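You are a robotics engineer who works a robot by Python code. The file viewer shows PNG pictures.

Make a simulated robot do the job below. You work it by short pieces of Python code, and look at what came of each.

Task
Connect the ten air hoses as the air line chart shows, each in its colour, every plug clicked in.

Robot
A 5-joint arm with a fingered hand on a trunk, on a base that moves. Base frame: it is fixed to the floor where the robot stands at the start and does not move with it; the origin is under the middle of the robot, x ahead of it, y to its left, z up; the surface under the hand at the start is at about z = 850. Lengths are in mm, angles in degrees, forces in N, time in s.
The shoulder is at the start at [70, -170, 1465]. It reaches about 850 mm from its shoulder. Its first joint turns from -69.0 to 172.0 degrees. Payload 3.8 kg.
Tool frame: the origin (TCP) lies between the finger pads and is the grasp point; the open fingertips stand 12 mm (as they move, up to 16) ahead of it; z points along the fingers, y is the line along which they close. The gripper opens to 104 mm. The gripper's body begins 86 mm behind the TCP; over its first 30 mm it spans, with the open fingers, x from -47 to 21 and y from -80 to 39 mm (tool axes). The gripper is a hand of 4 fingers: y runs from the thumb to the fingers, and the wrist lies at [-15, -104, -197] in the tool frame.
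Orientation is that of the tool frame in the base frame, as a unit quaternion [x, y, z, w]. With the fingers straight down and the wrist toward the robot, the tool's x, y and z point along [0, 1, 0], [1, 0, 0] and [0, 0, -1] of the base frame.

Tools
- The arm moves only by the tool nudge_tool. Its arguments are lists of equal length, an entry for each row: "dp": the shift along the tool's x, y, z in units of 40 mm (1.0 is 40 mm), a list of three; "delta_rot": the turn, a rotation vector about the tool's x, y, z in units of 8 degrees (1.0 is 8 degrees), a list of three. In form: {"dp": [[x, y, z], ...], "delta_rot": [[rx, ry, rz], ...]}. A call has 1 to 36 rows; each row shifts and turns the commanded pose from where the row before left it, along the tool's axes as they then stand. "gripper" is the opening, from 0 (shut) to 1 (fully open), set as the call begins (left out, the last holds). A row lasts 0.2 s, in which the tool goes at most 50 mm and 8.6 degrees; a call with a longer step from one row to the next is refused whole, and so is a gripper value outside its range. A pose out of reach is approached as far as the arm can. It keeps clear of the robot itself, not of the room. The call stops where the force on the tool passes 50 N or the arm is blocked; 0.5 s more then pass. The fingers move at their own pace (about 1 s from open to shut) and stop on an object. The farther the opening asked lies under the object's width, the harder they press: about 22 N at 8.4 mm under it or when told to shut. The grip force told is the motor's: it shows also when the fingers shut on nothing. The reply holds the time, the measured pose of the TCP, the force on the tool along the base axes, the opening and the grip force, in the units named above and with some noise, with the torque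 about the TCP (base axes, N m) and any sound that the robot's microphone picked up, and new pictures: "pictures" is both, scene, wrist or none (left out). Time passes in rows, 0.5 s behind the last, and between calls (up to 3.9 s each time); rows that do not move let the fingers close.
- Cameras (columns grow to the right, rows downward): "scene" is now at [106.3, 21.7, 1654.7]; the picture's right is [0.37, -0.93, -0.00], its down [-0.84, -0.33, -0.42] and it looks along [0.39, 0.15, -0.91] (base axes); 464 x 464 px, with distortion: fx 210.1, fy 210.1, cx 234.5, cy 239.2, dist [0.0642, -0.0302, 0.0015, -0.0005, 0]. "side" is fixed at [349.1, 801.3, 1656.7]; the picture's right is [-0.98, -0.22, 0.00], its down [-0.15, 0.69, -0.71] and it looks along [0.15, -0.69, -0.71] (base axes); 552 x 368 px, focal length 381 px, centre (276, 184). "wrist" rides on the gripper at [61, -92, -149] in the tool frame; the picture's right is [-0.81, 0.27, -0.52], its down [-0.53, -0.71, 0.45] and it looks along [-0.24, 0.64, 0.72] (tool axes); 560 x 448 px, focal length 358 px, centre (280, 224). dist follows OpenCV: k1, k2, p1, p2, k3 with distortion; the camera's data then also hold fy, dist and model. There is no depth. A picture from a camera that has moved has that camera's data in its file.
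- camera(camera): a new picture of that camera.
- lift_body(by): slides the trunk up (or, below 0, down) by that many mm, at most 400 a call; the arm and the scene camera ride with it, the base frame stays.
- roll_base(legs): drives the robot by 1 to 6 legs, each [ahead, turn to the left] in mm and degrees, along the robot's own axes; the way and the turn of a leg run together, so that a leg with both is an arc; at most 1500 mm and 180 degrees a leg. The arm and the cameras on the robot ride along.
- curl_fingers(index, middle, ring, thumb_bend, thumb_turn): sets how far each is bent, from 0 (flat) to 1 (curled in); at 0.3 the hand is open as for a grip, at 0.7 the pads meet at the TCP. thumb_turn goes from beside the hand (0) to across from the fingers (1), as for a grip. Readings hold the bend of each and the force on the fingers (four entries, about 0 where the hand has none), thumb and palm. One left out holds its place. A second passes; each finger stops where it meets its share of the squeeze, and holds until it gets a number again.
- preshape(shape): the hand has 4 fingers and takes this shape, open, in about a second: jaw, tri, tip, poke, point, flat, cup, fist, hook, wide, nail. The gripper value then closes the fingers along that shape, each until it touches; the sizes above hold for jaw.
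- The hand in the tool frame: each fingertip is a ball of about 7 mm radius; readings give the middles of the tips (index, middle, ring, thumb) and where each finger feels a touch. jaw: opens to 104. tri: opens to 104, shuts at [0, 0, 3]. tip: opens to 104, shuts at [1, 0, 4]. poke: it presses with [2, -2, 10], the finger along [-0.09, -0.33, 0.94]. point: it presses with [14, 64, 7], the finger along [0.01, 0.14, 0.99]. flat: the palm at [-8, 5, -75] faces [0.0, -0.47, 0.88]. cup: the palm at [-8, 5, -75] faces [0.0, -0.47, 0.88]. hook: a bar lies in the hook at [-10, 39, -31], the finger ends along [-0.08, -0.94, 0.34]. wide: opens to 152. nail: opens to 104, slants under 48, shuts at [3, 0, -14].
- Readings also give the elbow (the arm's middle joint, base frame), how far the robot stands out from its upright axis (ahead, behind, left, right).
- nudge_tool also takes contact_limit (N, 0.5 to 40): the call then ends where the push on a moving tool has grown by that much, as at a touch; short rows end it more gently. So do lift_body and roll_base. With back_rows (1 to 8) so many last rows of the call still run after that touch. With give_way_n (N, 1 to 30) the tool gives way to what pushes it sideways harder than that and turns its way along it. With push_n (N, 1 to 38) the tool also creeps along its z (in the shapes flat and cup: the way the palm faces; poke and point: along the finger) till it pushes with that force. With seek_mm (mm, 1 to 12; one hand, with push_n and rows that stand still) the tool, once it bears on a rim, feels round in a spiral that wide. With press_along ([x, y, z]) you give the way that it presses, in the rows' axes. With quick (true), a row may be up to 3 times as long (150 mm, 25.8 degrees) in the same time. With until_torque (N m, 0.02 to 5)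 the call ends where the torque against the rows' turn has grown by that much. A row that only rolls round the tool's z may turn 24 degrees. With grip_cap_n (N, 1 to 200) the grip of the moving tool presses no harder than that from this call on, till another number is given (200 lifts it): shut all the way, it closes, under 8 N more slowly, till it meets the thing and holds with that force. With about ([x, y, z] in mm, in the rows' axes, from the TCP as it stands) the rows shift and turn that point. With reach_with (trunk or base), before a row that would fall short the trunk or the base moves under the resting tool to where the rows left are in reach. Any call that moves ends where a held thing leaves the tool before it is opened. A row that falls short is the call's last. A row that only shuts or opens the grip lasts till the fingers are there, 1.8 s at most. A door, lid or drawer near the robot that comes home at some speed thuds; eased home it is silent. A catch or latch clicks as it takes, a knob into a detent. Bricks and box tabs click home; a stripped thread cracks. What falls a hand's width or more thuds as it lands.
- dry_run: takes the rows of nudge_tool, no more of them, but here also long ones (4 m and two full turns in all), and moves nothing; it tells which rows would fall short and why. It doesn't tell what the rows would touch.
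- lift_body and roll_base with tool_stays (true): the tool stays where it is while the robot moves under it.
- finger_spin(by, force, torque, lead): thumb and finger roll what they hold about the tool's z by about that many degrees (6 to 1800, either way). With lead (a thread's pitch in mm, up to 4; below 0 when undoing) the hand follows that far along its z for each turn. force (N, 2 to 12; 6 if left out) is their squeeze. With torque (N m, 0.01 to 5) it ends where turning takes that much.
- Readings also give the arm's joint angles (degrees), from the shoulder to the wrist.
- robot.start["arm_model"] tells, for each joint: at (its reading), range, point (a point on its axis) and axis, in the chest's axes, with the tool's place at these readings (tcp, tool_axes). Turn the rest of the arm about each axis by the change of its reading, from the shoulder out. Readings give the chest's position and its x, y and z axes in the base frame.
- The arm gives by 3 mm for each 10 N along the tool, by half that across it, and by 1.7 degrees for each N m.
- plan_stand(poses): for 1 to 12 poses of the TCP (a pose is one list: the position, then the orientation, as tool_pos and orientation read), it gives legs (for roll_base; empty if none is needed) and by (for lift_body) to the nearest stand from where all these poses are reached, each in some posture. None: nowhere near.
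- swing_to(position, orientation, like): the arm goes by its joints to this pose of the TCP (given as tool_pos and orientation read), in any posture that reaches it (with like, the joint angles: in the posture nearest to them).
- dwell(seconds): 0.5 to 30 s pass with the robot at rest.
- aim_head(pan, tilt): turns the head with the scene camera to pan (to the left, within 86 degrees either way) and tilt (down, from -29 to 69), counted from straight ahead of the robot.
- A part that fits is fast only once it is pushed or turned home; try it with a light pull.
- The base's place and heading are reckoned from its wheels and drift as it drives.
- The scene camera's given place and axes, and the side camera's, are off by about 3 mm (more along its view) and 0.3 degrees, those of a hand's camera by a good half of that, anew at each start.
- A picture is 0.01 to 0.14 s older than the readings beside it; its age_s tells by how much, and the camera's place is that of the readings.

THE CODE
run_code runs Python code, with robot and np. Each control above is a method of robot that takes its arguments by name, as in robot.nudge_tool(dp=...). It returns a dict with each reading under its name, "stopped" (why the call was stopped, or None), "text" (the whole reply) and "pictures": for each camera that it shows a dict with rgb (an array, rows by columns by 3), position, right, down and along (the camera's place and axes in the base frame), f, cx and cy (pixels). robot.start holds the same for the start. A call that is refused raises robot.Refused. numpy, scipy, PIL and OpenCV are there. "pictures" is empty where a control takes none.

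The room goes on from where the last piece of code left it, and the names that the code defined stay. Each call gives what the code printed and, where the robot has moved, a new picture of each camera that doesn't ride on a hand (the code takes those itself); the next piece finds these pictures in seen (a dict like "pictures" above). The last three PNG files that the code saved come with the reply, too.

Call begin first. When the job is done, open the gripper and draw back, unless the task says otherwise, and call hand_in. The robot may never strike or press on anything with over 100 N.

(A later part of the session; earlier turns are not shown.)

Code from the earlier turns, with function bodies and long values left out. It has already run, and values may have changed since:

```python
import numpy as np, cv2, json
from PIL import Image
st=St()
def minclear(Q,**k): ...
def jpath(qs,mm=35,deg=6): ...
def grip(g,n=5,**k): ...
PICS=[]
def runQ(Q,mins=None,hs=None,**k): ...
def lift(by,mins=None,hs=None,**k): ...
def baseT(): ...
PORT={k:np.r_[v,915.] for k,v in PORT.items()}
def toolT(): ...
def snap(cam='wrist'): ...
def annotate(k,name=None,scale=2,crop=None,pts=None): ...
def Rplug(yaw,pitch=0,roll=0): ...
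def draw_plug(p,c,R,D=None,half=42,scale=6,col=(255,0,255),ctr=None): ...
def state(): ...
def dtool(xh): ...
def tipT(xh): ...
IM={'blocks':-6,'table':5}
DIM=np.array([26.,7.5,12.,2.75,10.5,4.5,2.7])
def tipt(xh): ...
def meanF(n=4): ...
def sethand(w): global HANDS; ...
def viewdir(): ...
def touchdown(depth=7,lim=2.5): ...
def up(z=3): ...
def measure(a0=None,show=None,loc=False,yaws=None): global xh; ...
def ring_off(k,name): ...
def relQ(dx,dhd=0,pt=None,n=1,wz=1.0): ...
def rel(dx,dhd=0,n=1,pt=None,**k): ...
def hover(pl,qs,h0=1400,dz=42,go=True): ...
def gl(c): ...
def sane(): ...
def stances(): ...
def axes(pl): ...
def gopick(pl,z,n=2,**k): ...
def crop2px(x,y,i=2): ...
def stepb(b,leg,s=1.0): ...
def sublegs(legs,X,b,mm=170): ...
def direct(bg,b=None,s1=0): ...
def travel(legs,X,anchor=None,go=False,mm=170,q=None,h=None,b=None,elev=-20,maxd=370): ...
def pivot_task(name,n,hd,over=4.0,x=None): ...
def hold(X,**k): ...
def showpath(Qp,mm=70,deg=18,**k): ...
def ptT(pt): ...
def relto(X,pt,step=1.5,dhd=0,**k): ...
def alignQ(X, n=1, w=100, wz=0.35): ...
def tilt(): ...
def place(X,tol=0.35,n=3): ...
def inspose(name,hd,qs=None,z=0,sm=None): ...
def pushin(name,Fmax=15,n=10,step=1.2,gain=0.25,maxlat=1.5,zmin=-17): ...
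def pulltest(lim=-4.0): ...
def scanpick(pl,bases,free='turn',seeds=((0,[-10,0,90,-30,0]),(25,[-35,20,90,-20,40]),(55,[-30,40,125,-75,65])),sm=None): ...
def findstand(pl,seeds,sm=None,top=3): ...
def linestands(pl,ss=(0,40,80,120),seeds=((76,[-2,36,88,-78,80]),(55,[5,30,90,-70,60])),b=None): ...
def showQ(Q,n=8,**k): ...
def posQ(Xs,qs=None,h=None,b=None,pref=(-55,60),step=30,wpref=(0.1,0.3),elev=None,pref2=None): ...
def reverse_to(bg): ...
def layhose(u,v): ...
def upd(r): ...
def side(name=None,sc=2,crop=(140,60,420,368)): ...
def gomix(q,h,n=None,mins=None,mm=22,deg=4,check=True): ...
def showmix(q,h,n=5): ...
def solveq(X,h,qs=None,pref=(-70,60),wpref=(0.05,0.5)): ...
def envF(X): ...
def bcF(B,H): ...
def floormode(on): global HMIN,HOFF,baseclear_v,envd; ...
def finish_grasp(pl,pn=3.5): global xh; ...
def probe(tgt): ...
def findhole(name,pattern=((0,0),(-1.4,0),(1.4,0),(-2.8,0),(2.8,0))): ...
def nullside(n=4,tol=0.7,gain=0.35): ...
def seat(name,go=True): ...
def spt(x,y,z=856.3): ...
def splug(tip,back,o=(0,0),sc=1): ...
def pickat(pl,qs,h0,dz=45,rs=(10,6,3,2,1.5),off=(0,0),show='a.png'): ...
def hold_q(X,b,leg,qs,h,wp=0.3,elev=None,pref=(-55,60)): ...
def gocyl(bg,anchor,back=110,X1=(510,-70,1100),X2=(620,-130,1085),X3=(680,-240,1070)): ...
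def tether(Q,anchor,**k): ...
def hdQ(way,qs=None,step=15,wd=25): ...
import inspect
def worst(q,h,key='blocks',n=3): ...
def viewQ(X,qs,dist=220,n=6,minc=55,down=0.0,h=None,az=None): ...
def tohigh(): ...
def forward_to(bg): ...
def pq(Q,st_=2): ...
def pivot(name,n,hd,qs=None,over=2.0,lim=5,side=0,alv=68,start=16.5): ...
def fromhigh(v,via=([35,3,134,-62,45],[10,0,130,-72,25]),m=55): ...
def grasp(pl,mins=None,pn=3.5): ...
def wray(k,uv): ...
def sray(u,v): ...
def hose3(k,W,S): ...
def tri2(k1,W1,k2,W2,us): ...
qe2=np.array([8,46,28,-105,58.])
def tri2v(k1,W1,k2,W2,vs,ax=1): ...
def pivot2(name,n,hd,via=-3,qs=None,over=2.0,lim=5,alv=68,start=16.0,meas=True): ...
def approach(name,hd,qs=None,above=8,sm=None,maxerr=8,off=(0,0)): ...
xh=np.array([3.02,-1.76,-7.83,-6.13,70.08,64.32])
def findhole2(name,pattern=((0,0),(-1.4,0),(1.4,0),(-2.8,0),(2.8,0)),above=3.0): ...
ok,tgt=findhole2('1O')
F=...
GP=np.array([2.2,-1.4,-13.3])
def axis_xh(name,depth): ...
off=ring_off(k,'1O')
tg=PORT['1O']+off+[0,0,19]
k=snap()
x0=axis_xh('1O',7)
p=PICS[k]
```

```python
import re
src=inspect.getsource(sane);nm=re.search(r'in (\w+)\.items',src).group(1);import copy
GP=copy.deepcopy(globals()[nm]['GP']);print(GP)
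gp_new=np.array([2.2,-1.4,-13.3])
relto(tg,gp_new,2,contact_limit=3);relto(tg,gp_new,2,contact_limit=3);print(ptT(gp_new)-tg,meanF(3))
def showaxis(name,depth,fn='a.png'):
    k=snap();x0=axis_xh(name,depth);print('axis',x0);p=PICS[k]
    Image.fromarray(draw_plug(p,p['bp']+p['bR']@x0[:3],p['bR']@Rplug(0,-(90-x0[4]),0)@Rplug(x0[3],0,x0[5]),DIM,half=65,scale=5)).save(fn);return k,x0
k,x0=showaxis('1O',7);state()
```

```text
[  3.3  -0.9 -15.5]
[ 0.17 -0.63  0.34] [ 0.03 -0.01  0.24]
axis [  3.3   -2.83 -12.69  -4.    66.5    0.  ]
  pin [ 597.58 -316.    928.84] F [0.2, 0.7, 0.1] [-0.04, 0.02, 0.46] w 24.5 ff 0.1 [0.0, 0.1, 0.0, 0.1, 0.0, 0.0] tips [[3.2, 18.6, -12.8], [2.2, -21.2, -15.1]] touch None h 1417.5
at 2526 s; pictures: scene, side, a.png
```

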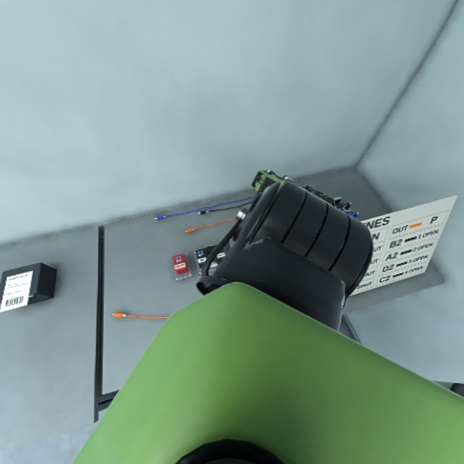

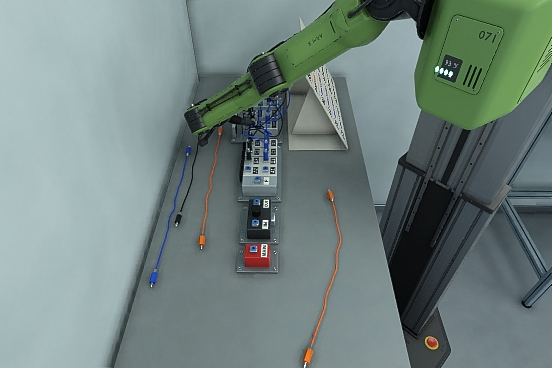

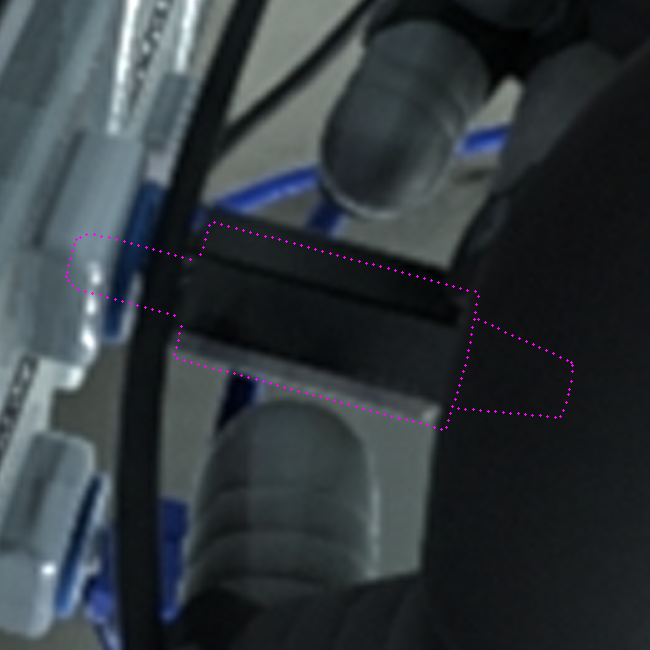

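```python
grip(0,8,grip_cap_n=6);sethand(10);print(meanF(3));state();grip(0,3,grip_cap_n=10);nullside();state()
xh=x0.copy();xh[1]=-1.5
k=snap();Image.fromarray(annotate(k,None,5,(180,200,330,330))).save('b.png')
if st.r['finger forces'][0]>7 and st.r['touch'][0][2]<-10: print(seat('1O'))
```

```text
[0.31 0.42 1.05]
  pin [ 597.08 -315.28  928.28] F [0.4, 0.8, 1.1] [0.23, 0.47, 1.05] w 8.0 ff 6.2 [7.0, 0.1, 0.0, 0.1, 7.5, 0.0] tips [[3.7, 10.0, -13.0], [1.6, -14.2, -15.1]] touch [[4.2, 6.7, -12.9], None, None, [2.7, -7.5, -16.6]] h 1417.5
  null [-0.35  0.3   0.58] [ 599.05 -313.99  929.12]
  pin [ 597.55 -315.12  929.23] F [-0.8, -0.4, 0.8] [-0.4, 0.24, 0.58] w 7.2 ff 10.1 [9.4, 0.0, 0.1, 0.0, 9.9, 0.0] tips [[4.1, 9.3, -13.1], [3.0, -13.3, -16.6]] touch [[4.2, 4.9, -13.0], None, None, [3.7, -8.5, -14.8]] h 1417.6
   [-0.14  0.11 -7.25] [0.6  0.07 1.57] [12.6, 12.5] 7.2 [3.3, 4.5, -13.4] [3.0, -7.9, -16.1] 
   [-0.06 -0.02 -7.61] [0.21 0.14 3.11] [12.5, 12.8] 7.2 [3.4, 5.7, -12.8] [2.6, -8.0, -16.5] 
   [ 0.08 -1.37 -7.67] [-0.26 -0.1   6.51] [12.9, 13.1] 7.6 [3.1, 5.2, -13.5] [3.2, -7.6, -16.1] 
  null [-0.34 -0.07  6.7 ] [ 598.71 -314.7   928.  ]
   [ 0.8  -0.75 -7.8 ] [-0.59  0.56  6.97] [14.2, 15.0] 7.5 [2.7, 5.1, -14.4] [2.9, -8.9, -15.1] 
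   [ 0.34 -1.07 -8.75] [-0.13 -0.21 11.43] [14.2, 14.6] 7.1 [3.4, 5.2, -13.6] [3.7, -8.5, -15.0] 
   [ 0.5  -1.38 -8.97] [-0.39  0.43 12.05] [13.7, 14.6] 7.1 [2.8, 4.9, -14.2] [3.0, -8.2, -15.9] 
   [ 1.04 -1.21 -9.37] [-0.37  0.62 12.77] [13.7, 14.7] 7.1 [2.6, 4.4, -14.7] [2.6, -7.1, -15.6] 
  null [-0.63  0.06 10.94] [ 599.03 -315.01  926.54]
   [ 0.13 -0.74 -9.97] [-0.34  0.4  10.72] [15.7, 16.5] 7.2 [3.6, 5.1, -13.1] [3.3, -8.4, -15.1] 
   [ -0.05  -0.69 -10.87] [-0.63  0.5  13.19] [15.6, 16.6] 7.3 [2.8, 7.1, -12.6] [2.4, -7.0, -15.2] 
   [  0.04  -2.34 -11.48] [-0.87  0.98 14.94] [15.7, 17.7] 7.3 [3.0, 6.0, -12.9] [1.5, -7.1, -14.8] 
  null [ 0.53 -0.42 11.8 ] [ 599.42 -314.74  924.3 ]
   [  1.05  -1.51 -11.66] [-0.11  0.14 13.37] [16.4, 17.0] 7.3 [3.2, 5.8, -12.5] [2.7, -6.9, -14.0] 
   [  0.4   -1.41 -13.7 ] [-0.87  0.4  15.08] [16.3, 17.4] 7.3 [3.9, 6.0, -12.9] [2.8, -6.6, -14.8] 
NOT DONE
False
at 2555 s; pictures: scene, side, b.png, a.png
```

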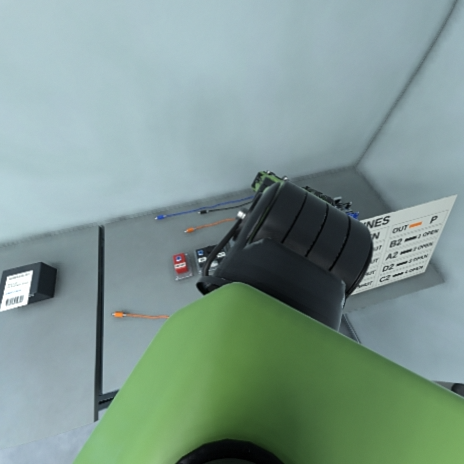

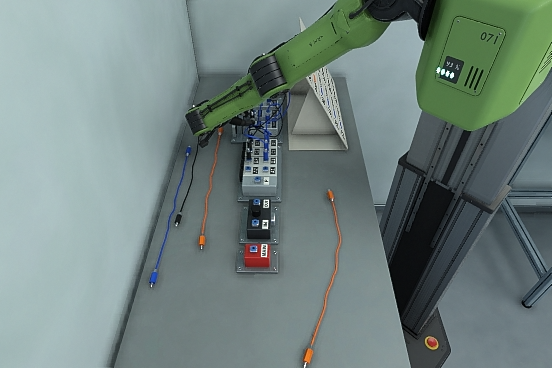

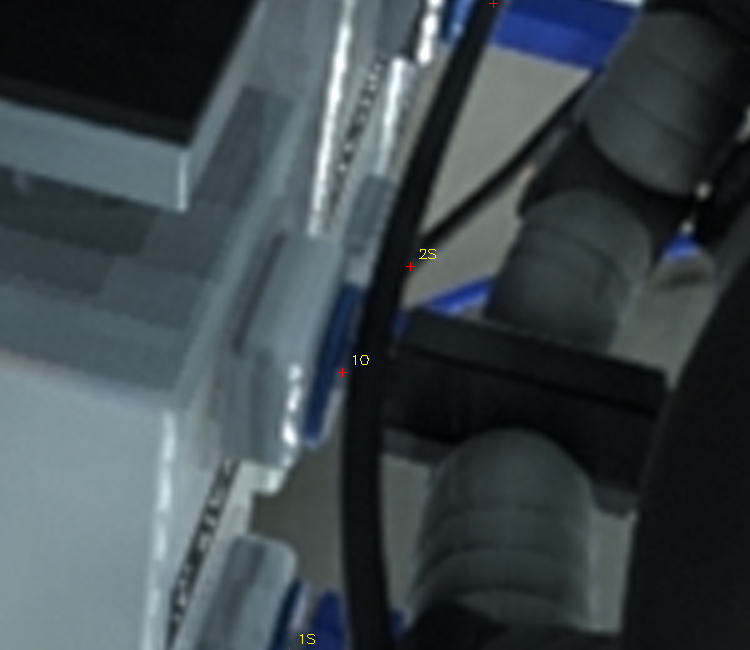

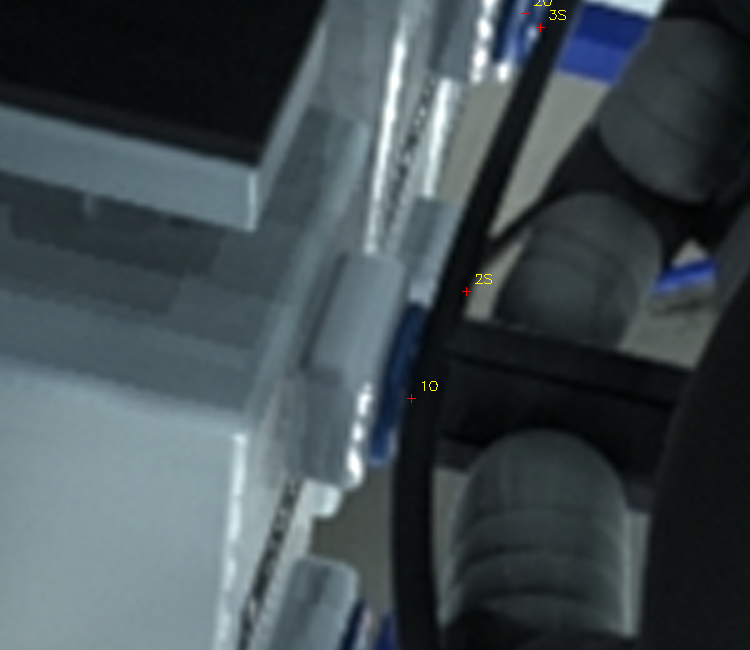

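```python
for i in range(10):
    F=meanF(3)
    if F[2]<1.0: break
    rel([0,0,1.2])
print(F);grip(0.2,5);sethand(21)
k=snap();off=ring_off(k,'1O');tg=PORT['1O']+off+[0,0,20.5];gp_new=np.array([2.6,-1.4,-13.3])
for i in range(2): relto(tg,gp_new,2,contact_limit=3)
k,x0=showaxis('1O',7.5,'a.png')
grip(0,8,grip_cap_n=6);sethand(10);grip(0,3,grip_cap_n=10);nullside();state();xh=axis_xh('1O',7.5);xh[1]=-1.5;print(xh)
for i in range(9):
    rel([0,0,1.3]);F=meanF(3);print(round(tipT(xh)[2]-909.5,1),F,st.r['finger forces'][0])
    if tipT(xh)[2]>912: break
k=snap();Image.fromarray(annotate(k,None,5,(180,200,330,330))).save('b.png')
```

```text
[ 1.51  1.7  -0.03]
  rings 4 [ 0.8  -0.92  0.  ]
axis [  5.    -2.63 -11.2   -4.5   66.5    0.  ]
  null [-0.39 -0.08  0.65] [ 601.94 -314.02  930.6 ]
  pin [ 600.44 -315.15  930.71] F [0.0, -0.2, 1.0] [-0.37, -0.14, 0.65] w 7.4 ff 10.1 [9.4, 0.0, 0.0, 0.1, 9.4, 0.0] tips [[3.5, 10.1, -14.0], [2.3, -13.7, -14.8]] touch [[2.7, 4.5, -12.5], None, None, [2.6, -7.8, -16.1]] h 1420.3
[ 4.32 -1.5  -9.04 -4.5  66.5   0.  ]
-6.3 [-0.28  0.54 -3.41] 8.8
-5.8 [-0.13  1.04 -5.64] 8.9
-6.2 [ 0.62  1.34 -7.44] 9.1
-3.2 [-0.02  0.52 -1.28] 9.7
-3.0 [-0.02 -0.4  -2.42] 9.8
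-1.4 [-0.43 -0.86  0.94] 10.2
-0.6 [ 0.14 -0.42 -0.21] 10.1
2.4 [-0.08 -0.09  0.16] 10.0
3.0 [ 0.29  0.   -0.23] 10.0
at 2583 s; pictures: scene, side, a.png, b.png
```

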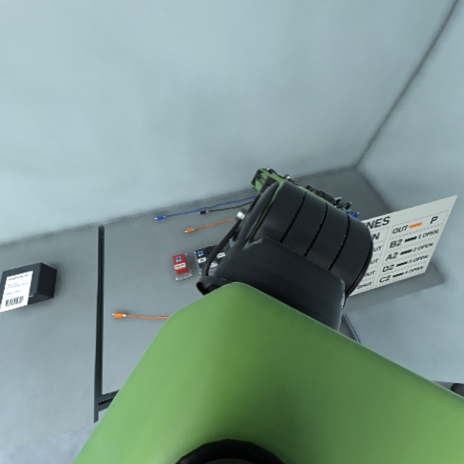

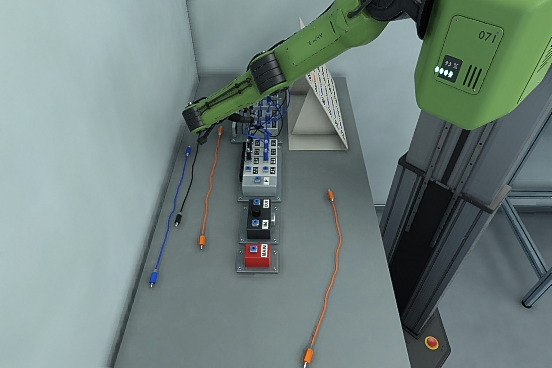

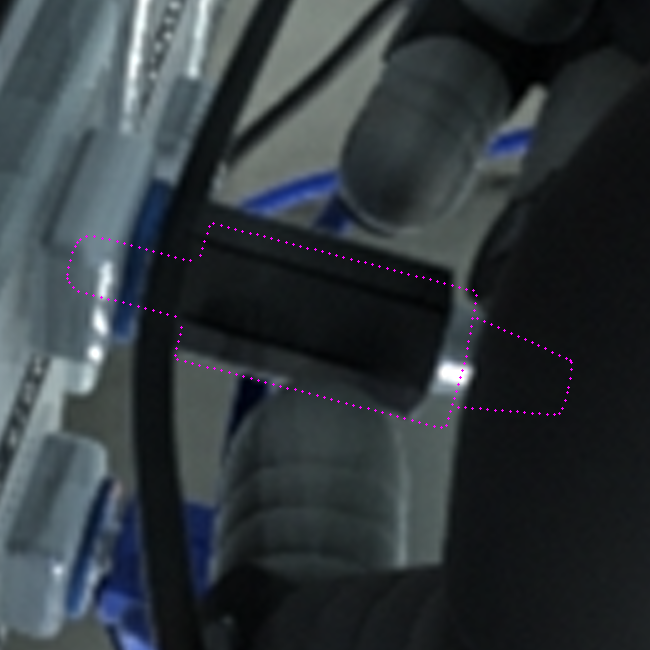

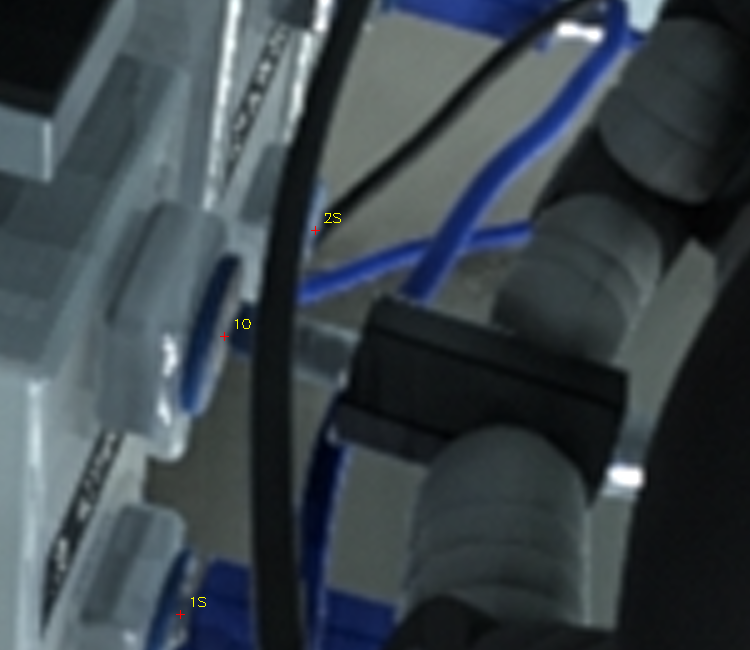

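```python
k,im=measure(a0=[62,68],yaws=[-6,-2],show='a.png');print(tipT(xh)-PORT['1O'],st.q)
Q,e=relQ([32,0,0.5],0,tipt(xh),8);print(e,minclear(Q));pq(Q,4)
```

```text
xh [  8.1   -1.71 -11.04  -1.68  69.16 -16.23] inl 0.81 169 [-0.01 -0.06] tip [31.46 -2.44 -2.15]
[ 0.69 -1.36  0.3 ] [  11.8   45.5   20.4 -107.2   61.3]
[ 2.33 -4.87  2.57] {'table': 59, 'chart': 102, 'back': 44, 'right': 374, 'blocks': 22}
[  12.   46.   20. -107.   61.] [ 597. -314.  941.] -132 [59, 102, 60, 375, 22]
[  13.   46.   20. -105.   61.] [ 612. -315.  941.] -131 [68, 107, 51, 375, 23]
[  14.   47.   20. -103.   61.] [ 626. -316.  941.] -129 [76, 112, 44, 374, 29]
[  14.   47.   20. -103.   61.] [ 626. -316.  941.] -129 [76, 112, 44, 374, 29]
at 2583 s; pictures: scene, side, a.png
```

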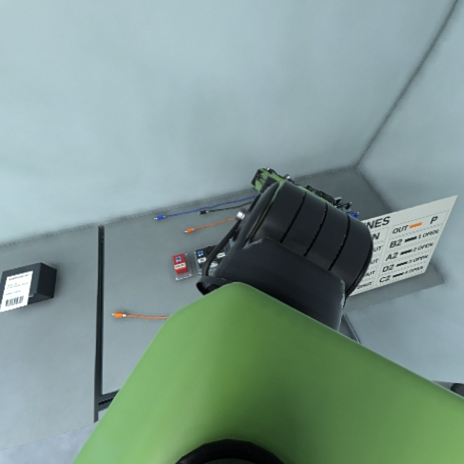

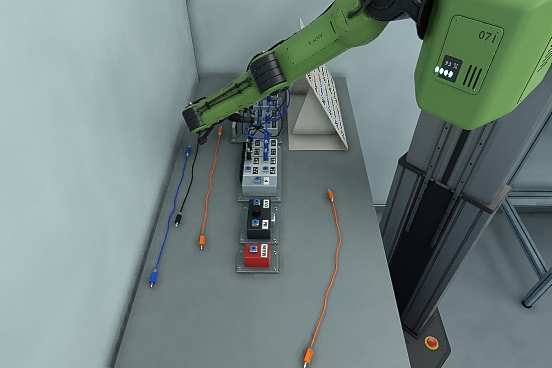

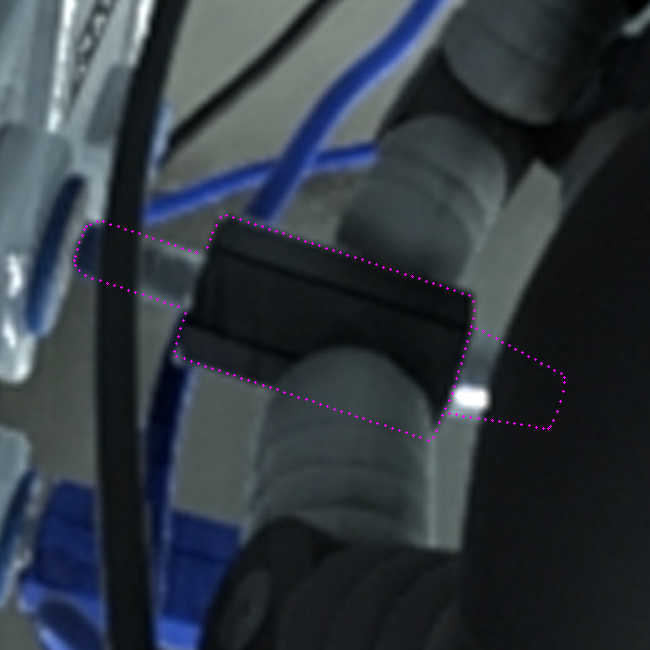

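```python
xk=xh.copy();tp=tipt(xh)
rel([0,0,1.0],pt=tp);rel([14,0,0],n=5,pt=tp,contact_limit=2.5);print(tipT(xh)-PORT['1O'],meanF(3))
rel([0,0,-4.0],n=2,pt=tp,contact_limit=2.5);rel([22,0,0],n=8,pt=tp,contact_limit=2.5);print(tipT(xh)-PORT['1O'],meanF(3),st.r['stopped'])
robot.dwell(seconds=2);k=snap();annotate(k,'a.png',3,(130,160,380,400))
rel([-20,0,0],n=5,pt=tp);lift(PORT['1O'][2]+4-tipT(xh)[2],mins=IM);place(PORT['1O']+[0,0,4]);k=snap();annotate(k,'b.png',3,(130,160,380,400));state()
```

```text
[16.5  -0.45  3.27] [ 0.03  0.02 -0.06]
[39.45 -0.87 -1.01] [-0.46 -0.49  0.31] None
  pin [ 597.61 -314.05  944.16] F [0.0, 1.2, -0.2] [0.26, 0.74, -0.33] w 6.9 ff 10.2 [9.2, 0.0, 0.1, 0.1, 9.1, 0.0] tips [[5.6, 9.0, -12.5], [4.0, -12.6, -15.3]] touch [[4.1, 4.9, -14.2], None, None, [4.4, -7.3, -14.9]] h 1422.1
at 2598 s; pictures: scene, side, a.png, b.png
```

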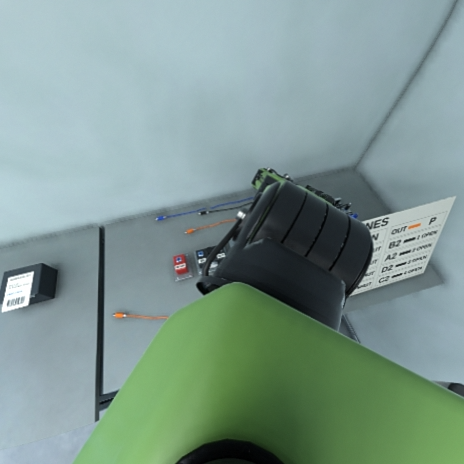

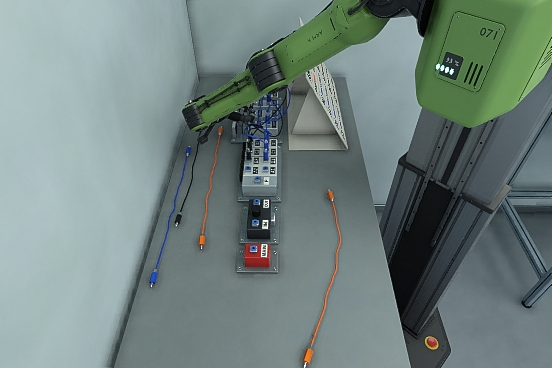

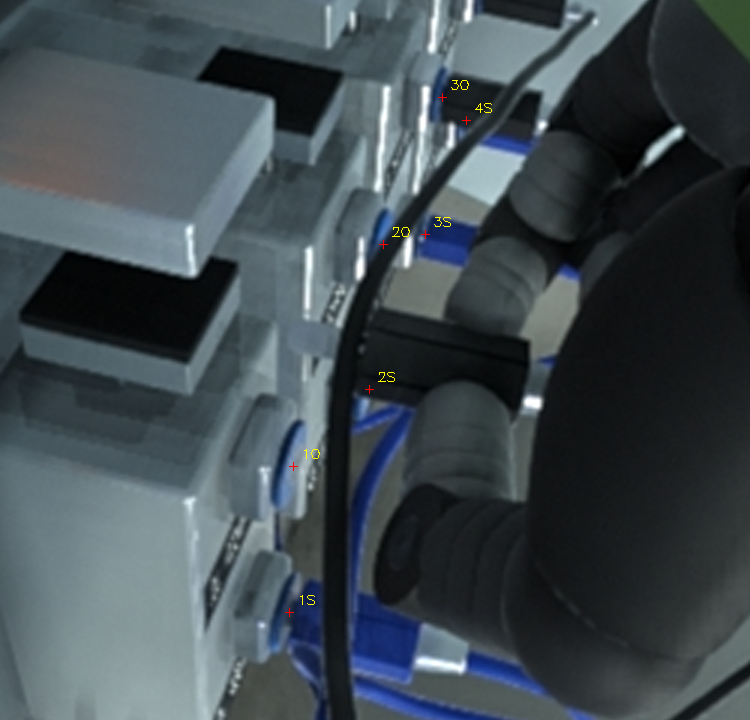

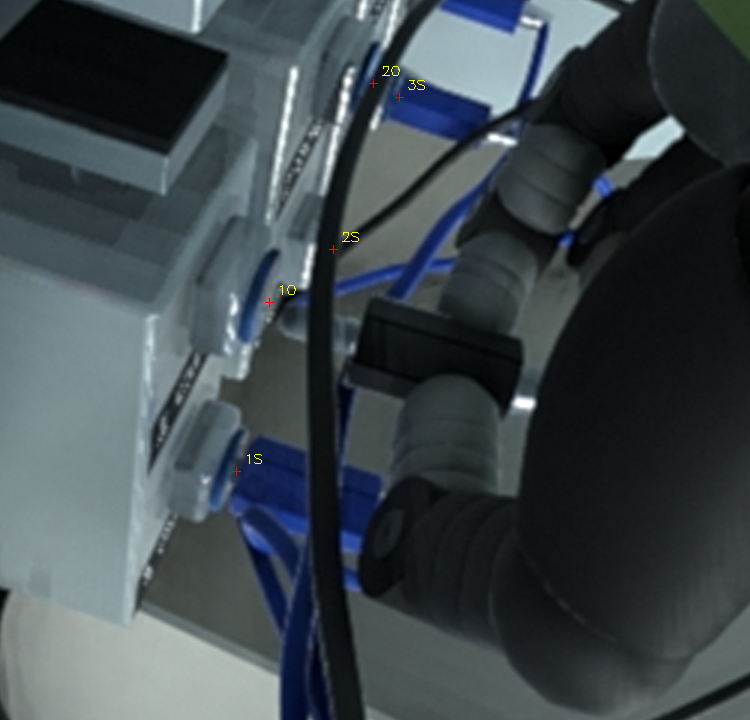

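```python
k1=snap();annotate(k1,'a.png',2);lift(45,mins=IM);meanF(3);k2,im=measure(a0=[64,70]);annotate(k2,'b.png',2)
```

```text
xh [  8.95  -1.93 -11.26  -4.83  71.14 -21.99] inl 0.92 183 [ 0.01 -0.41] tip [32.53 -4.04 -3.21]
at 2600 s; pictures: scene, side, a.png, b.png
```

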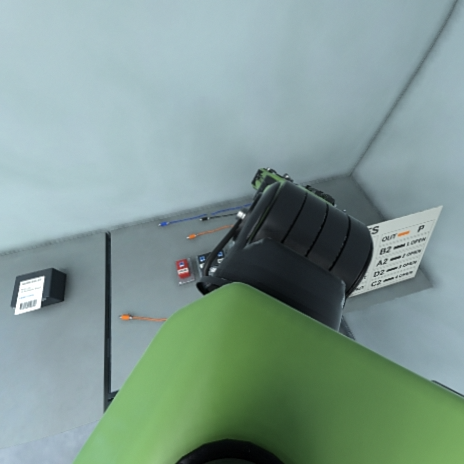

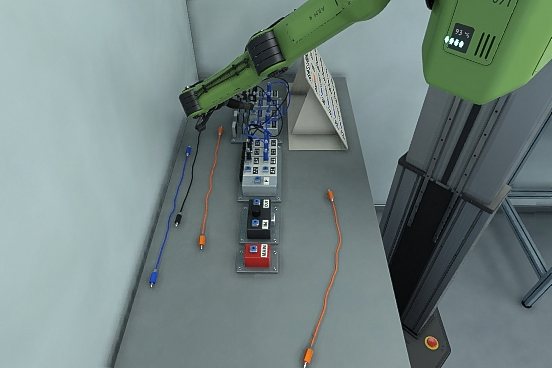

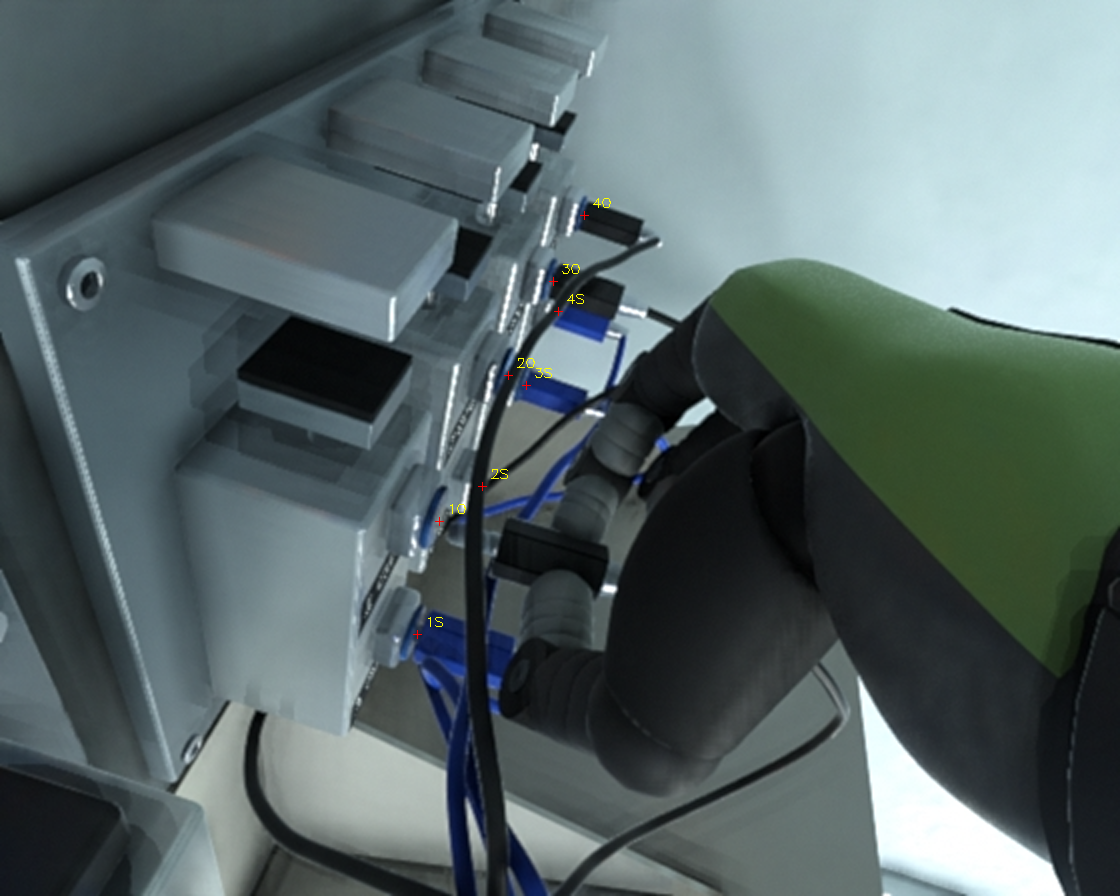

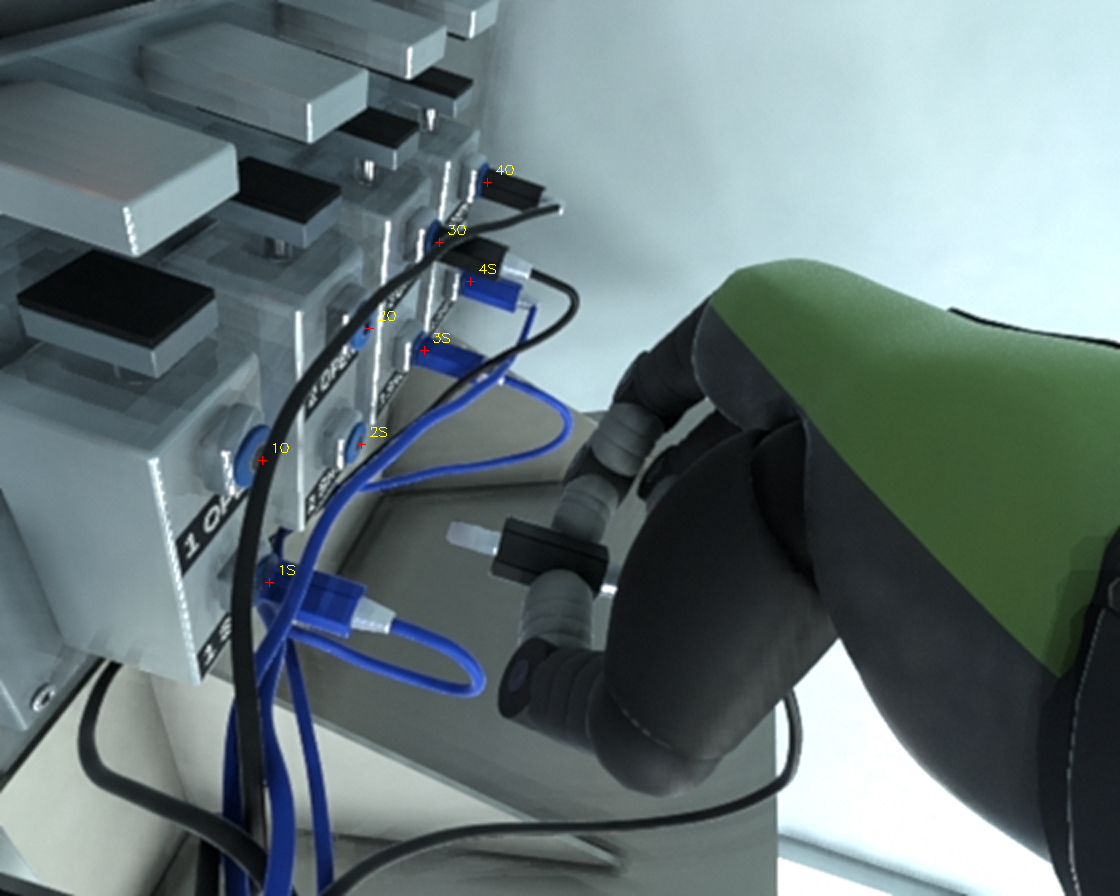

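```python
tri2v(k1,np.array([(655,242),(610,263),(570,292),(535,340),(505,395),(484,460),(474,530),(475,620),(480,720),(494,820),(498,890)])/2,k2,np.array([(555,207),(480,229),(420,264),(370,305),(325,357),(290,410),(263,480),(246,560),(241,650),(248,740),(256,830)])/2,[-290,-300,-313,-330,-355,-377,-400])
```

```text
[ 614. -290.  923.] 0.2
[ 614. -300.  920.] 0.1
[ 615. -313.  917.] 0.1
[ 614. -330.  915.] 0.1
[ 614. -355.  914.] 0.2
[ 613. -377.  915.] 0.2
[ 611. -400.  917.] 0.2
at 2600 s; pictures: none, as the robot has not moved
```

```python
place(PORT['1O']+[0,0,tipT(xh)[2]-909.5],tol=1);lift(PORT['1O'][2]+4-tipT(xh)[2],mins=IM)
ok,tgt=findhole2('1O');print(ok,tilt());state();k=snap();annotate(k,'b.png',4,(150,200,350,360))
```

```text
rings 4 [ 1.32 -0.2   0.  ]
  rings 3 [ 0.14 -0.18  0.  ]
 try 0 0 resid [ 0.09 -0.09] z -1.31 True
   probe -2.51 [ 1.17 -0.48  7.55]
  rings 4 [-0.11 -0.1   0.  ]
  rings 4 [ 1.39 -0.48  0.  ]
  rings 4 [ 0.48 -0.19  0.  ]
 try -1.4 0 resid [ 1.18 -0.1 ] z -3.09 True
True 1.6854153409474402
  pin [ 597.61 -314.95  938.39] F [0.2, 0.2, 0.7] None w 6.5 ff 10.0 [9.7, 0.1, 0.1, 0.1, 10.0, 0.0] tips [[2.9, 8.9, -12.9], [3.3, -13.2, -15.3]] touch [[2.9, 5.0, -13.8], None, None, [3.0, -8.3, -15.3]] h 1416.6
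at 2620 s; pictures: scene, side, b.png
```

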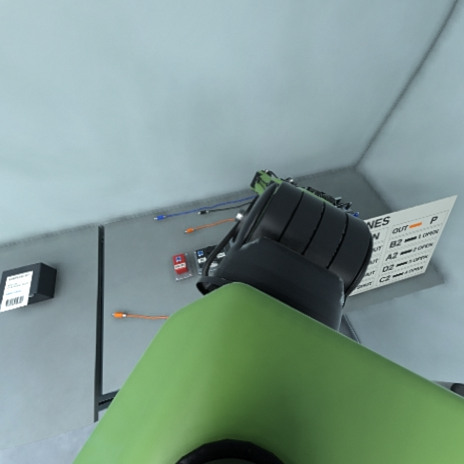

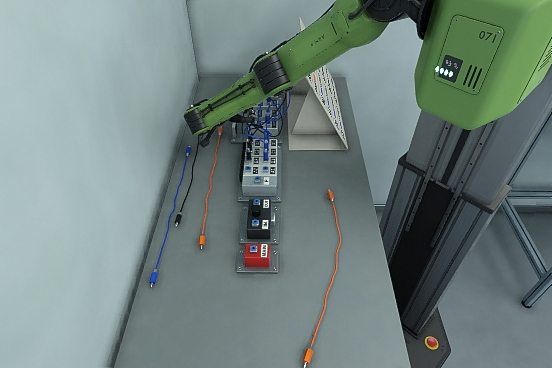

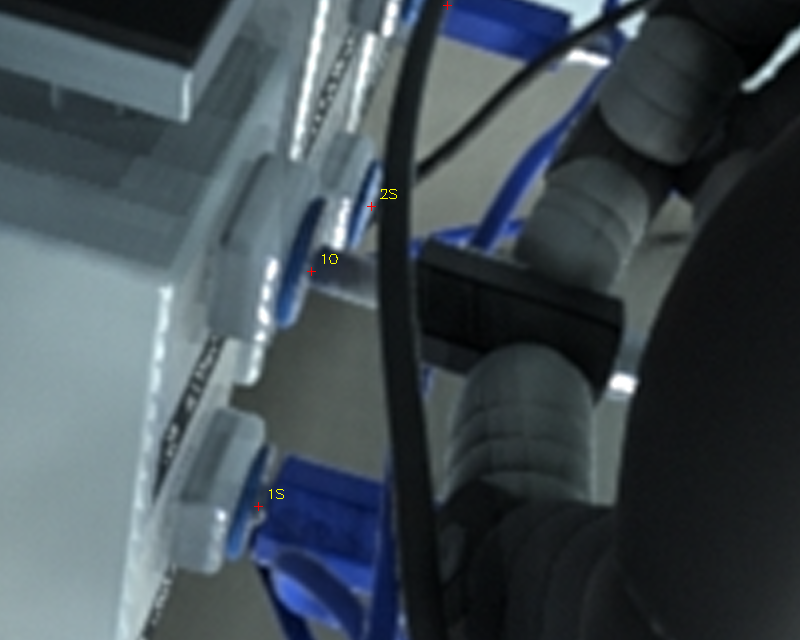

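```python
h_=pushin('1O',4.5,n=6,gain=0.35,maxlat=2.5);k=snap();annotate(k,'b.png',4,(150,200,350,360))
```

```text
[ 1.85  0.35 -2.57] [-0.1   0.46  0.19] [9.8, 10.1] 6.5 [3.1, 4.9, -13.0] [3.4, -7.5, -15.3] 
   [ 2.53  0.03 -4.4 ] [-0.09  0.13  1.62] [9.9, 10.0] 6.5 [3.9, 5.0, -12.9] [3.1, -7.8, -15.1] 
   [ 2.32 -0.6  -5.1 ] [ 0.38 -0.19  3.05] [10.0, 9.9] 6.5 [3.5, 5.0, -12.5] [2.7, -8.4, -15.1] 
   [ 2.67 -0.26 -6.22] [-0.21  0.09  3.7 ] [10.1, 10.1] 6.5 [2.7, 4.6, -12.6] [3.4, -7.7, -14.8] 
   [ 1.85 -0.38 -7.45] [ 0.27 -0.35  3.87] [10.2, 9.7] 6.5 [3.1, 4.1, -12.9] [3.0, -8.0, -14.8] 
   [ 2.75 -0.19 -8.6 ] [0.59 0.01 5.11] [10.4, 10.0] 6.5 [3.0, 4.7, -13.5] [3.2, -8.7, -16.0]
at 2629 s; pictures: scene, side, b.png
```

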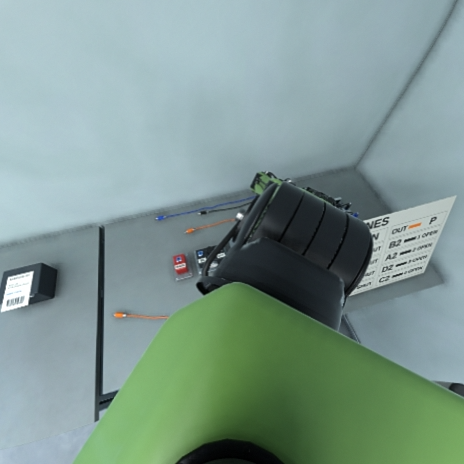

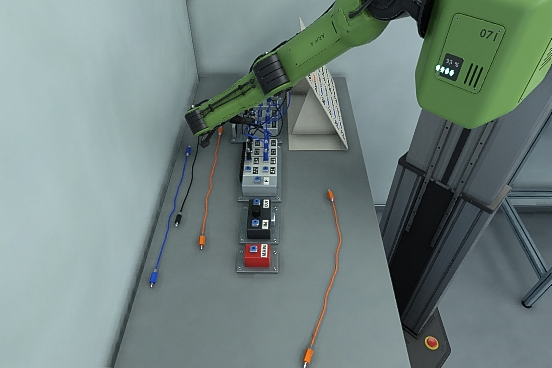

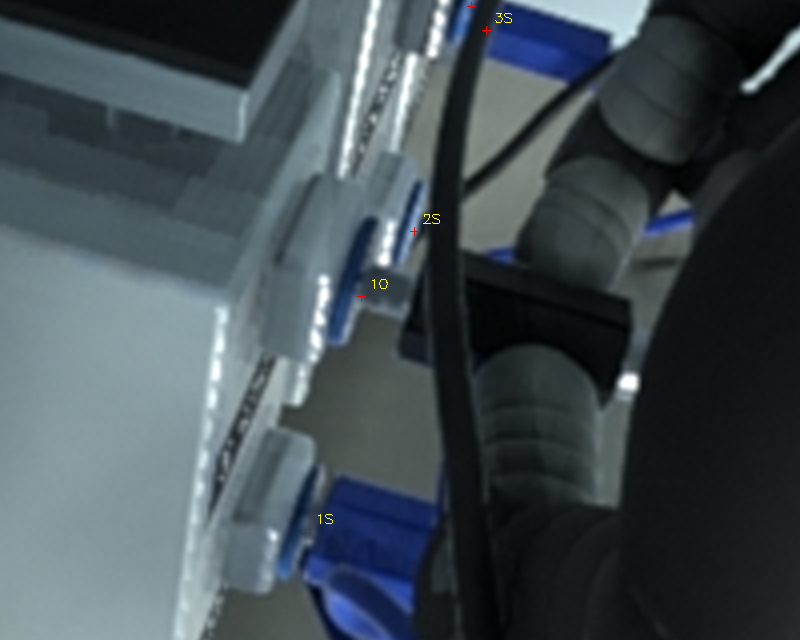

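```python
print(seat('1O'))
```

```text
[ 2.75 -0.32 -8.68] [ 0.49 -0.49  4.11] [12.9, 12.4] 6.6 [2.5, 5.4, -14.2] [3.0, -8.3, -14.7] 
   [ 3.19 -0.97 -9.86] [ 0.5  -0.36  7.14] [13.0, 13.3] 6.8 [3.2, 5.1, -13.9] [2.6, -8.1, -14.1] 
  null [0.59 0.18 7.2 ] [ 600.12 -315.52  931.49]
   [  3.23  -0.13 -10.7 ] [0.65 0.06 9.2 ] [15.1, 15.2] 7.0 [3.2, 4.9, -14.0] [3.2, -8.0, -13.3] 
   [  3.86   0.84 -10.48] [-0.02  0.07 10.67] [14.8, 15.7] 7.0 [2.8, 5.5, -14.5] [3.0, -8.0, -13.3] 
   [  4.22   1.17 -11.41] [ 0.09  0.63 12.29] [14.8, 16.1] 6.7 [3.1, 5.1, -14.3] [2.5, -7.7, -13.6] 
   [  4.02   0.86 -11.56] [ 0.19  0.81 13.8 ] [14.9, 16.3] 6.7 [2.7, 4.7, -14.2] [2.7, -7.3, -13.8] 
  null [-0.11  0.25 11.74] [ 601.04 -313.7   929.7 ]
   [  3.67   1.45 -12.39] [ 0.63  0.06 13.72] [15.3, 16.0] 6.8 [2.9, 5.1, -13.4] [1.6, -8.3, -14.2] 
   >> ['heard: snap']
   [  3.52   0.98 -14.52] [0.87 0.2  9.68] [15.4, 15.8] 6.8 [3.4, 5.5, -13.4] [2.6, -8.7, -13.5] snap
  pull [-0.02  0.78 -5.25] rose 2.4 [14.4, 15.7] 6.4
  left [ 0.03 -0.02  0.21]
True
at 2657 s; pictures: scene, side, a.png, b.png
```

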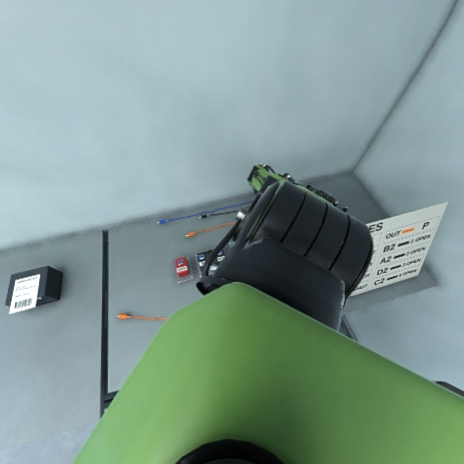

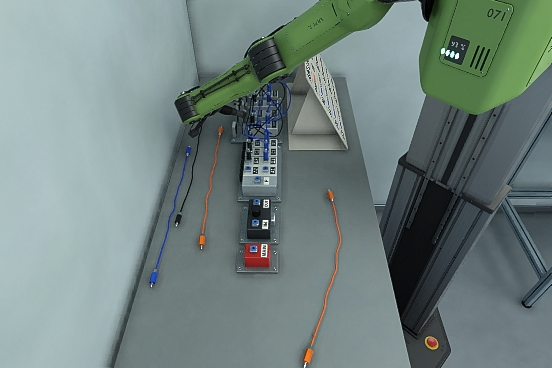

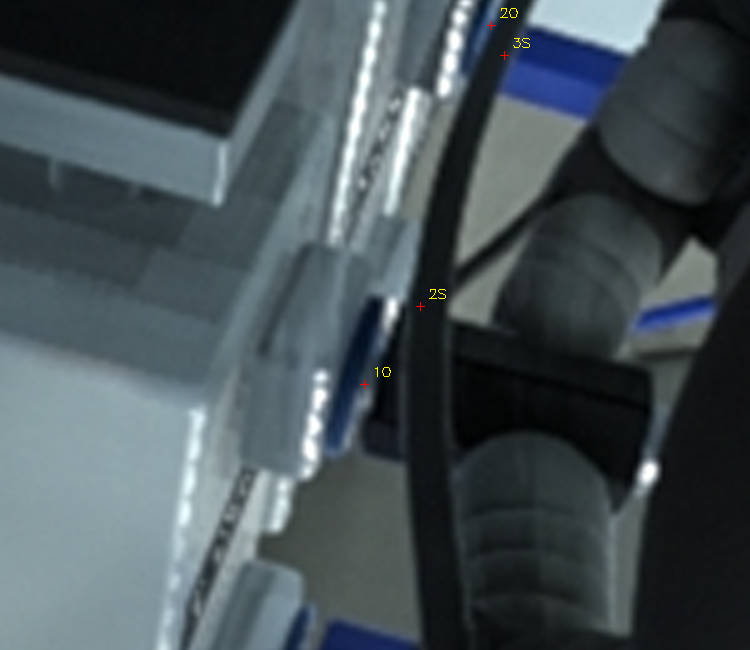

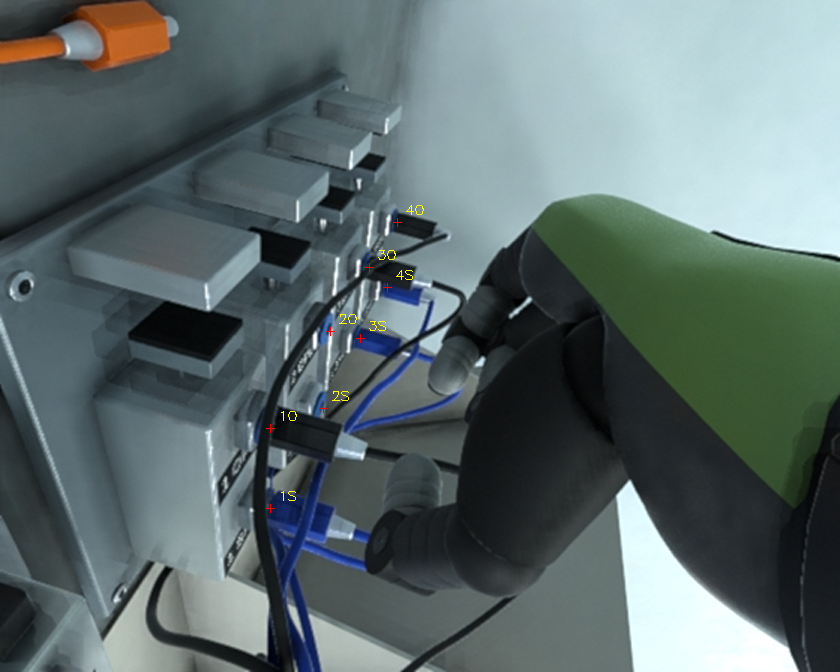

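```python
lift(1487-st.cp[2],mins=IM);P_=jpath([st.q,qe2+[0,3,0,0,0],[-10,54,58,-106,56],[-27,59,87,-105,56],[-42,70,118,-80,58]],30,6);print(minclear(P_));runQ(P_,mins={'blocks':25,'table':40,'chart':35})
im=side('a.png',6,(135,110,235,300))
sethand(22);b=baseT();print(b)
for pl_ in ([779,61,88],[745,61,88]):
    scanpick(np.array(pl_,float),[b[:2],stepb(b,[30,0])[:2],stepb(b,[-40,0])[:2]],seeds=((45,[-10,30,80,-45,50]),(20,[10,10,70,-45,15])),sm={'blocks':0,'back':6})
```

```text
{'table': 137, 'chart': 114, 'back': 44, 'right': 344, 'blocks': 55}
[130.39  61.11  45.15]
[130.  61.  42.] 0.0 [  4.  27.  73. -51.  48.] 1421 0.0 -2 [-1, 85, 17, 587, 76] 44.0
[130.  61.  36.] 0.0 [  9.  23.  83. -62.  40.] 1361 0.0 -2 [-1, 83, 17, 584, 76] 44.0
[102.  33.  45.] 0.0 [ 10.  27.  64. -49.  49.] 1424 0.0 -2 [-1, 91, 17, 593, 76] 81.0
[102.  33.  39.] 0.0 [ 13.  24.  77. -62.  41.] 1354 0.0 -2 [-1, 82, 17, 582, 76] 81.0
[130.  61.  45.] 0.0 [ -5.  30.  84. -55.  56.] 1411 0.0 -2 [-1, 55, 51, 557, 46] 44.0
[130.  61.  39.] 0.0 [ -0.  26.  91. -64.  48.] 1368 0.0 -2 [-1, 57, 51, 559, 46] 44.0
[102.  33.  45.] 0.0 [  2.  29.  79. -57.  52.] 1400 0.0 -2 [-1, 59, 51, 561, 46] 81.0
[102.  33.  42.] 0.0 [  4.  27.  84. -62.  48.] 1372 0.0 -2 [-1, 58, 51, 560, 46] 81.0
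at 2663 s; pictures: scene, side, a.png
```

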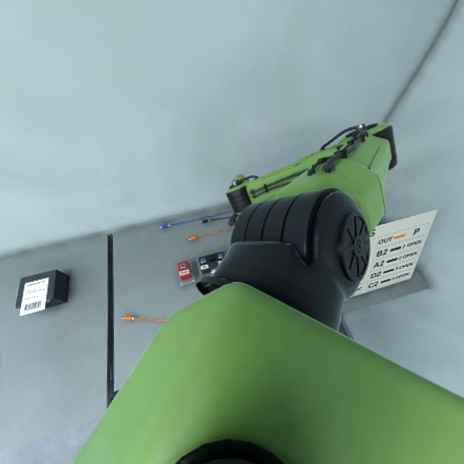

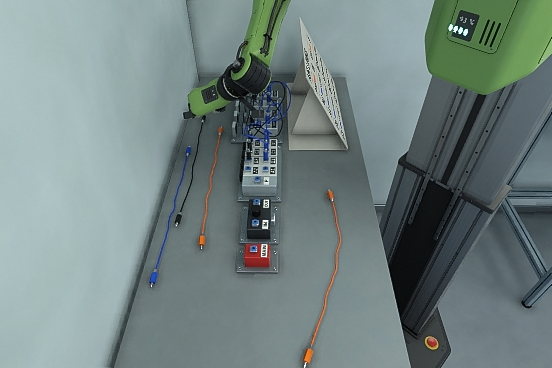

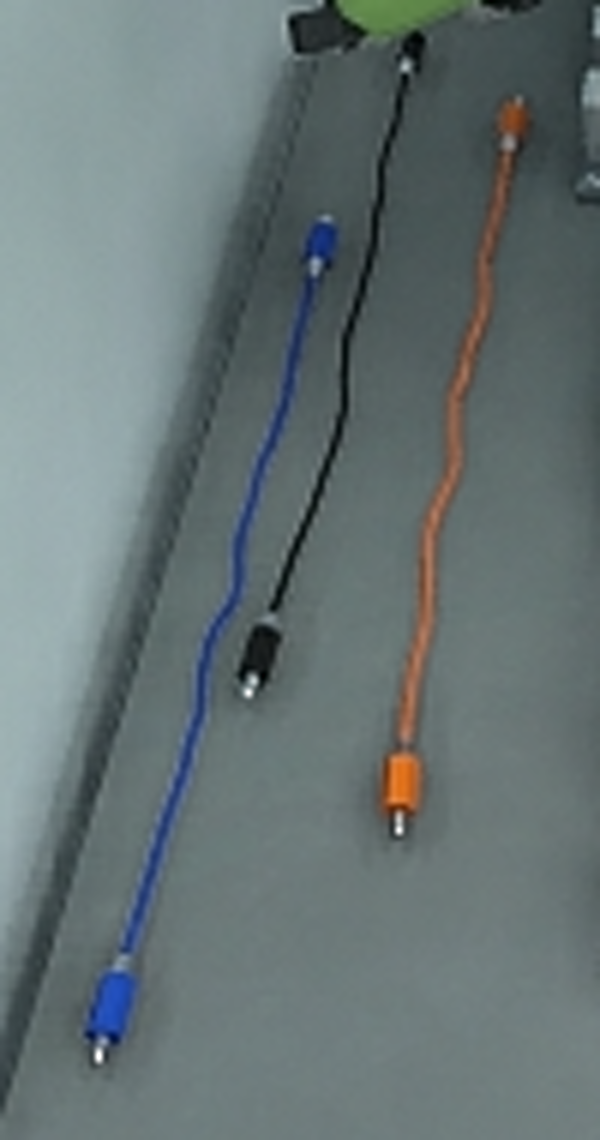

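```python
pl=splug((246,698),(272,615),(135,110),6);print(pl)
grip(0.215);sethand(22)
q,h=hover(pl+[-18,0,0],[0,29,78,-53,53],1420,go=False);way=[st.q,[-22,48,108,-66,56],q];showpath(way,40,10)
```

```text
[780.21  57.04  87.4 ]
final [ -1.84  29.55  76.3  -50.84  55.03] 1428 {'al': 90.0, 'tilt': 0.0, 'yaw': 0.4} {'table': -2, 'chart': 69, 'back': 34, 'right': 571, 'blocks': 60} err 0.0
[-42.  70. 118. -80.  58.] [ 701. -114. 1080.] -24 [221, 164, 104, 412, 145]
[-36.  64. 115. -76.  58.] [ 708.  -93. 1062.] -21 [204, 147, 95, 415, 135]
[-31.  58. 113. -72.  57.] [ 714.  -66. 1047.] -16 [188, 122, 88, 426, 134]
[-26.  53. 110. -69.  56.] [ 720.  -37. 1034.] -11 [175, 103, 81, 440, 137]
[-22.  48. 108. -66.  56.] [ 725.   -7. 1025.] -6 [166, 82, 76, 457, 131]
[-17.  43. 100. -62.  56.] [741.  -1. 999.] -7 [139, 64, 58, 481, 116]
[-12.  39.  92. -58.  56.] [753.  12. 971.] -6 [111, 57, 46, 508, 107]
[ -7.  34.  84. -55.  55.] [759.  32. 942.] -5 [83, 65, 39, 539, 105]
[ -2.  30.  76. -51.  55.] [759.  59. 914.] -2 [56, 85, 37, 572, 90]
at 2665 s; pictures: scene, side
```

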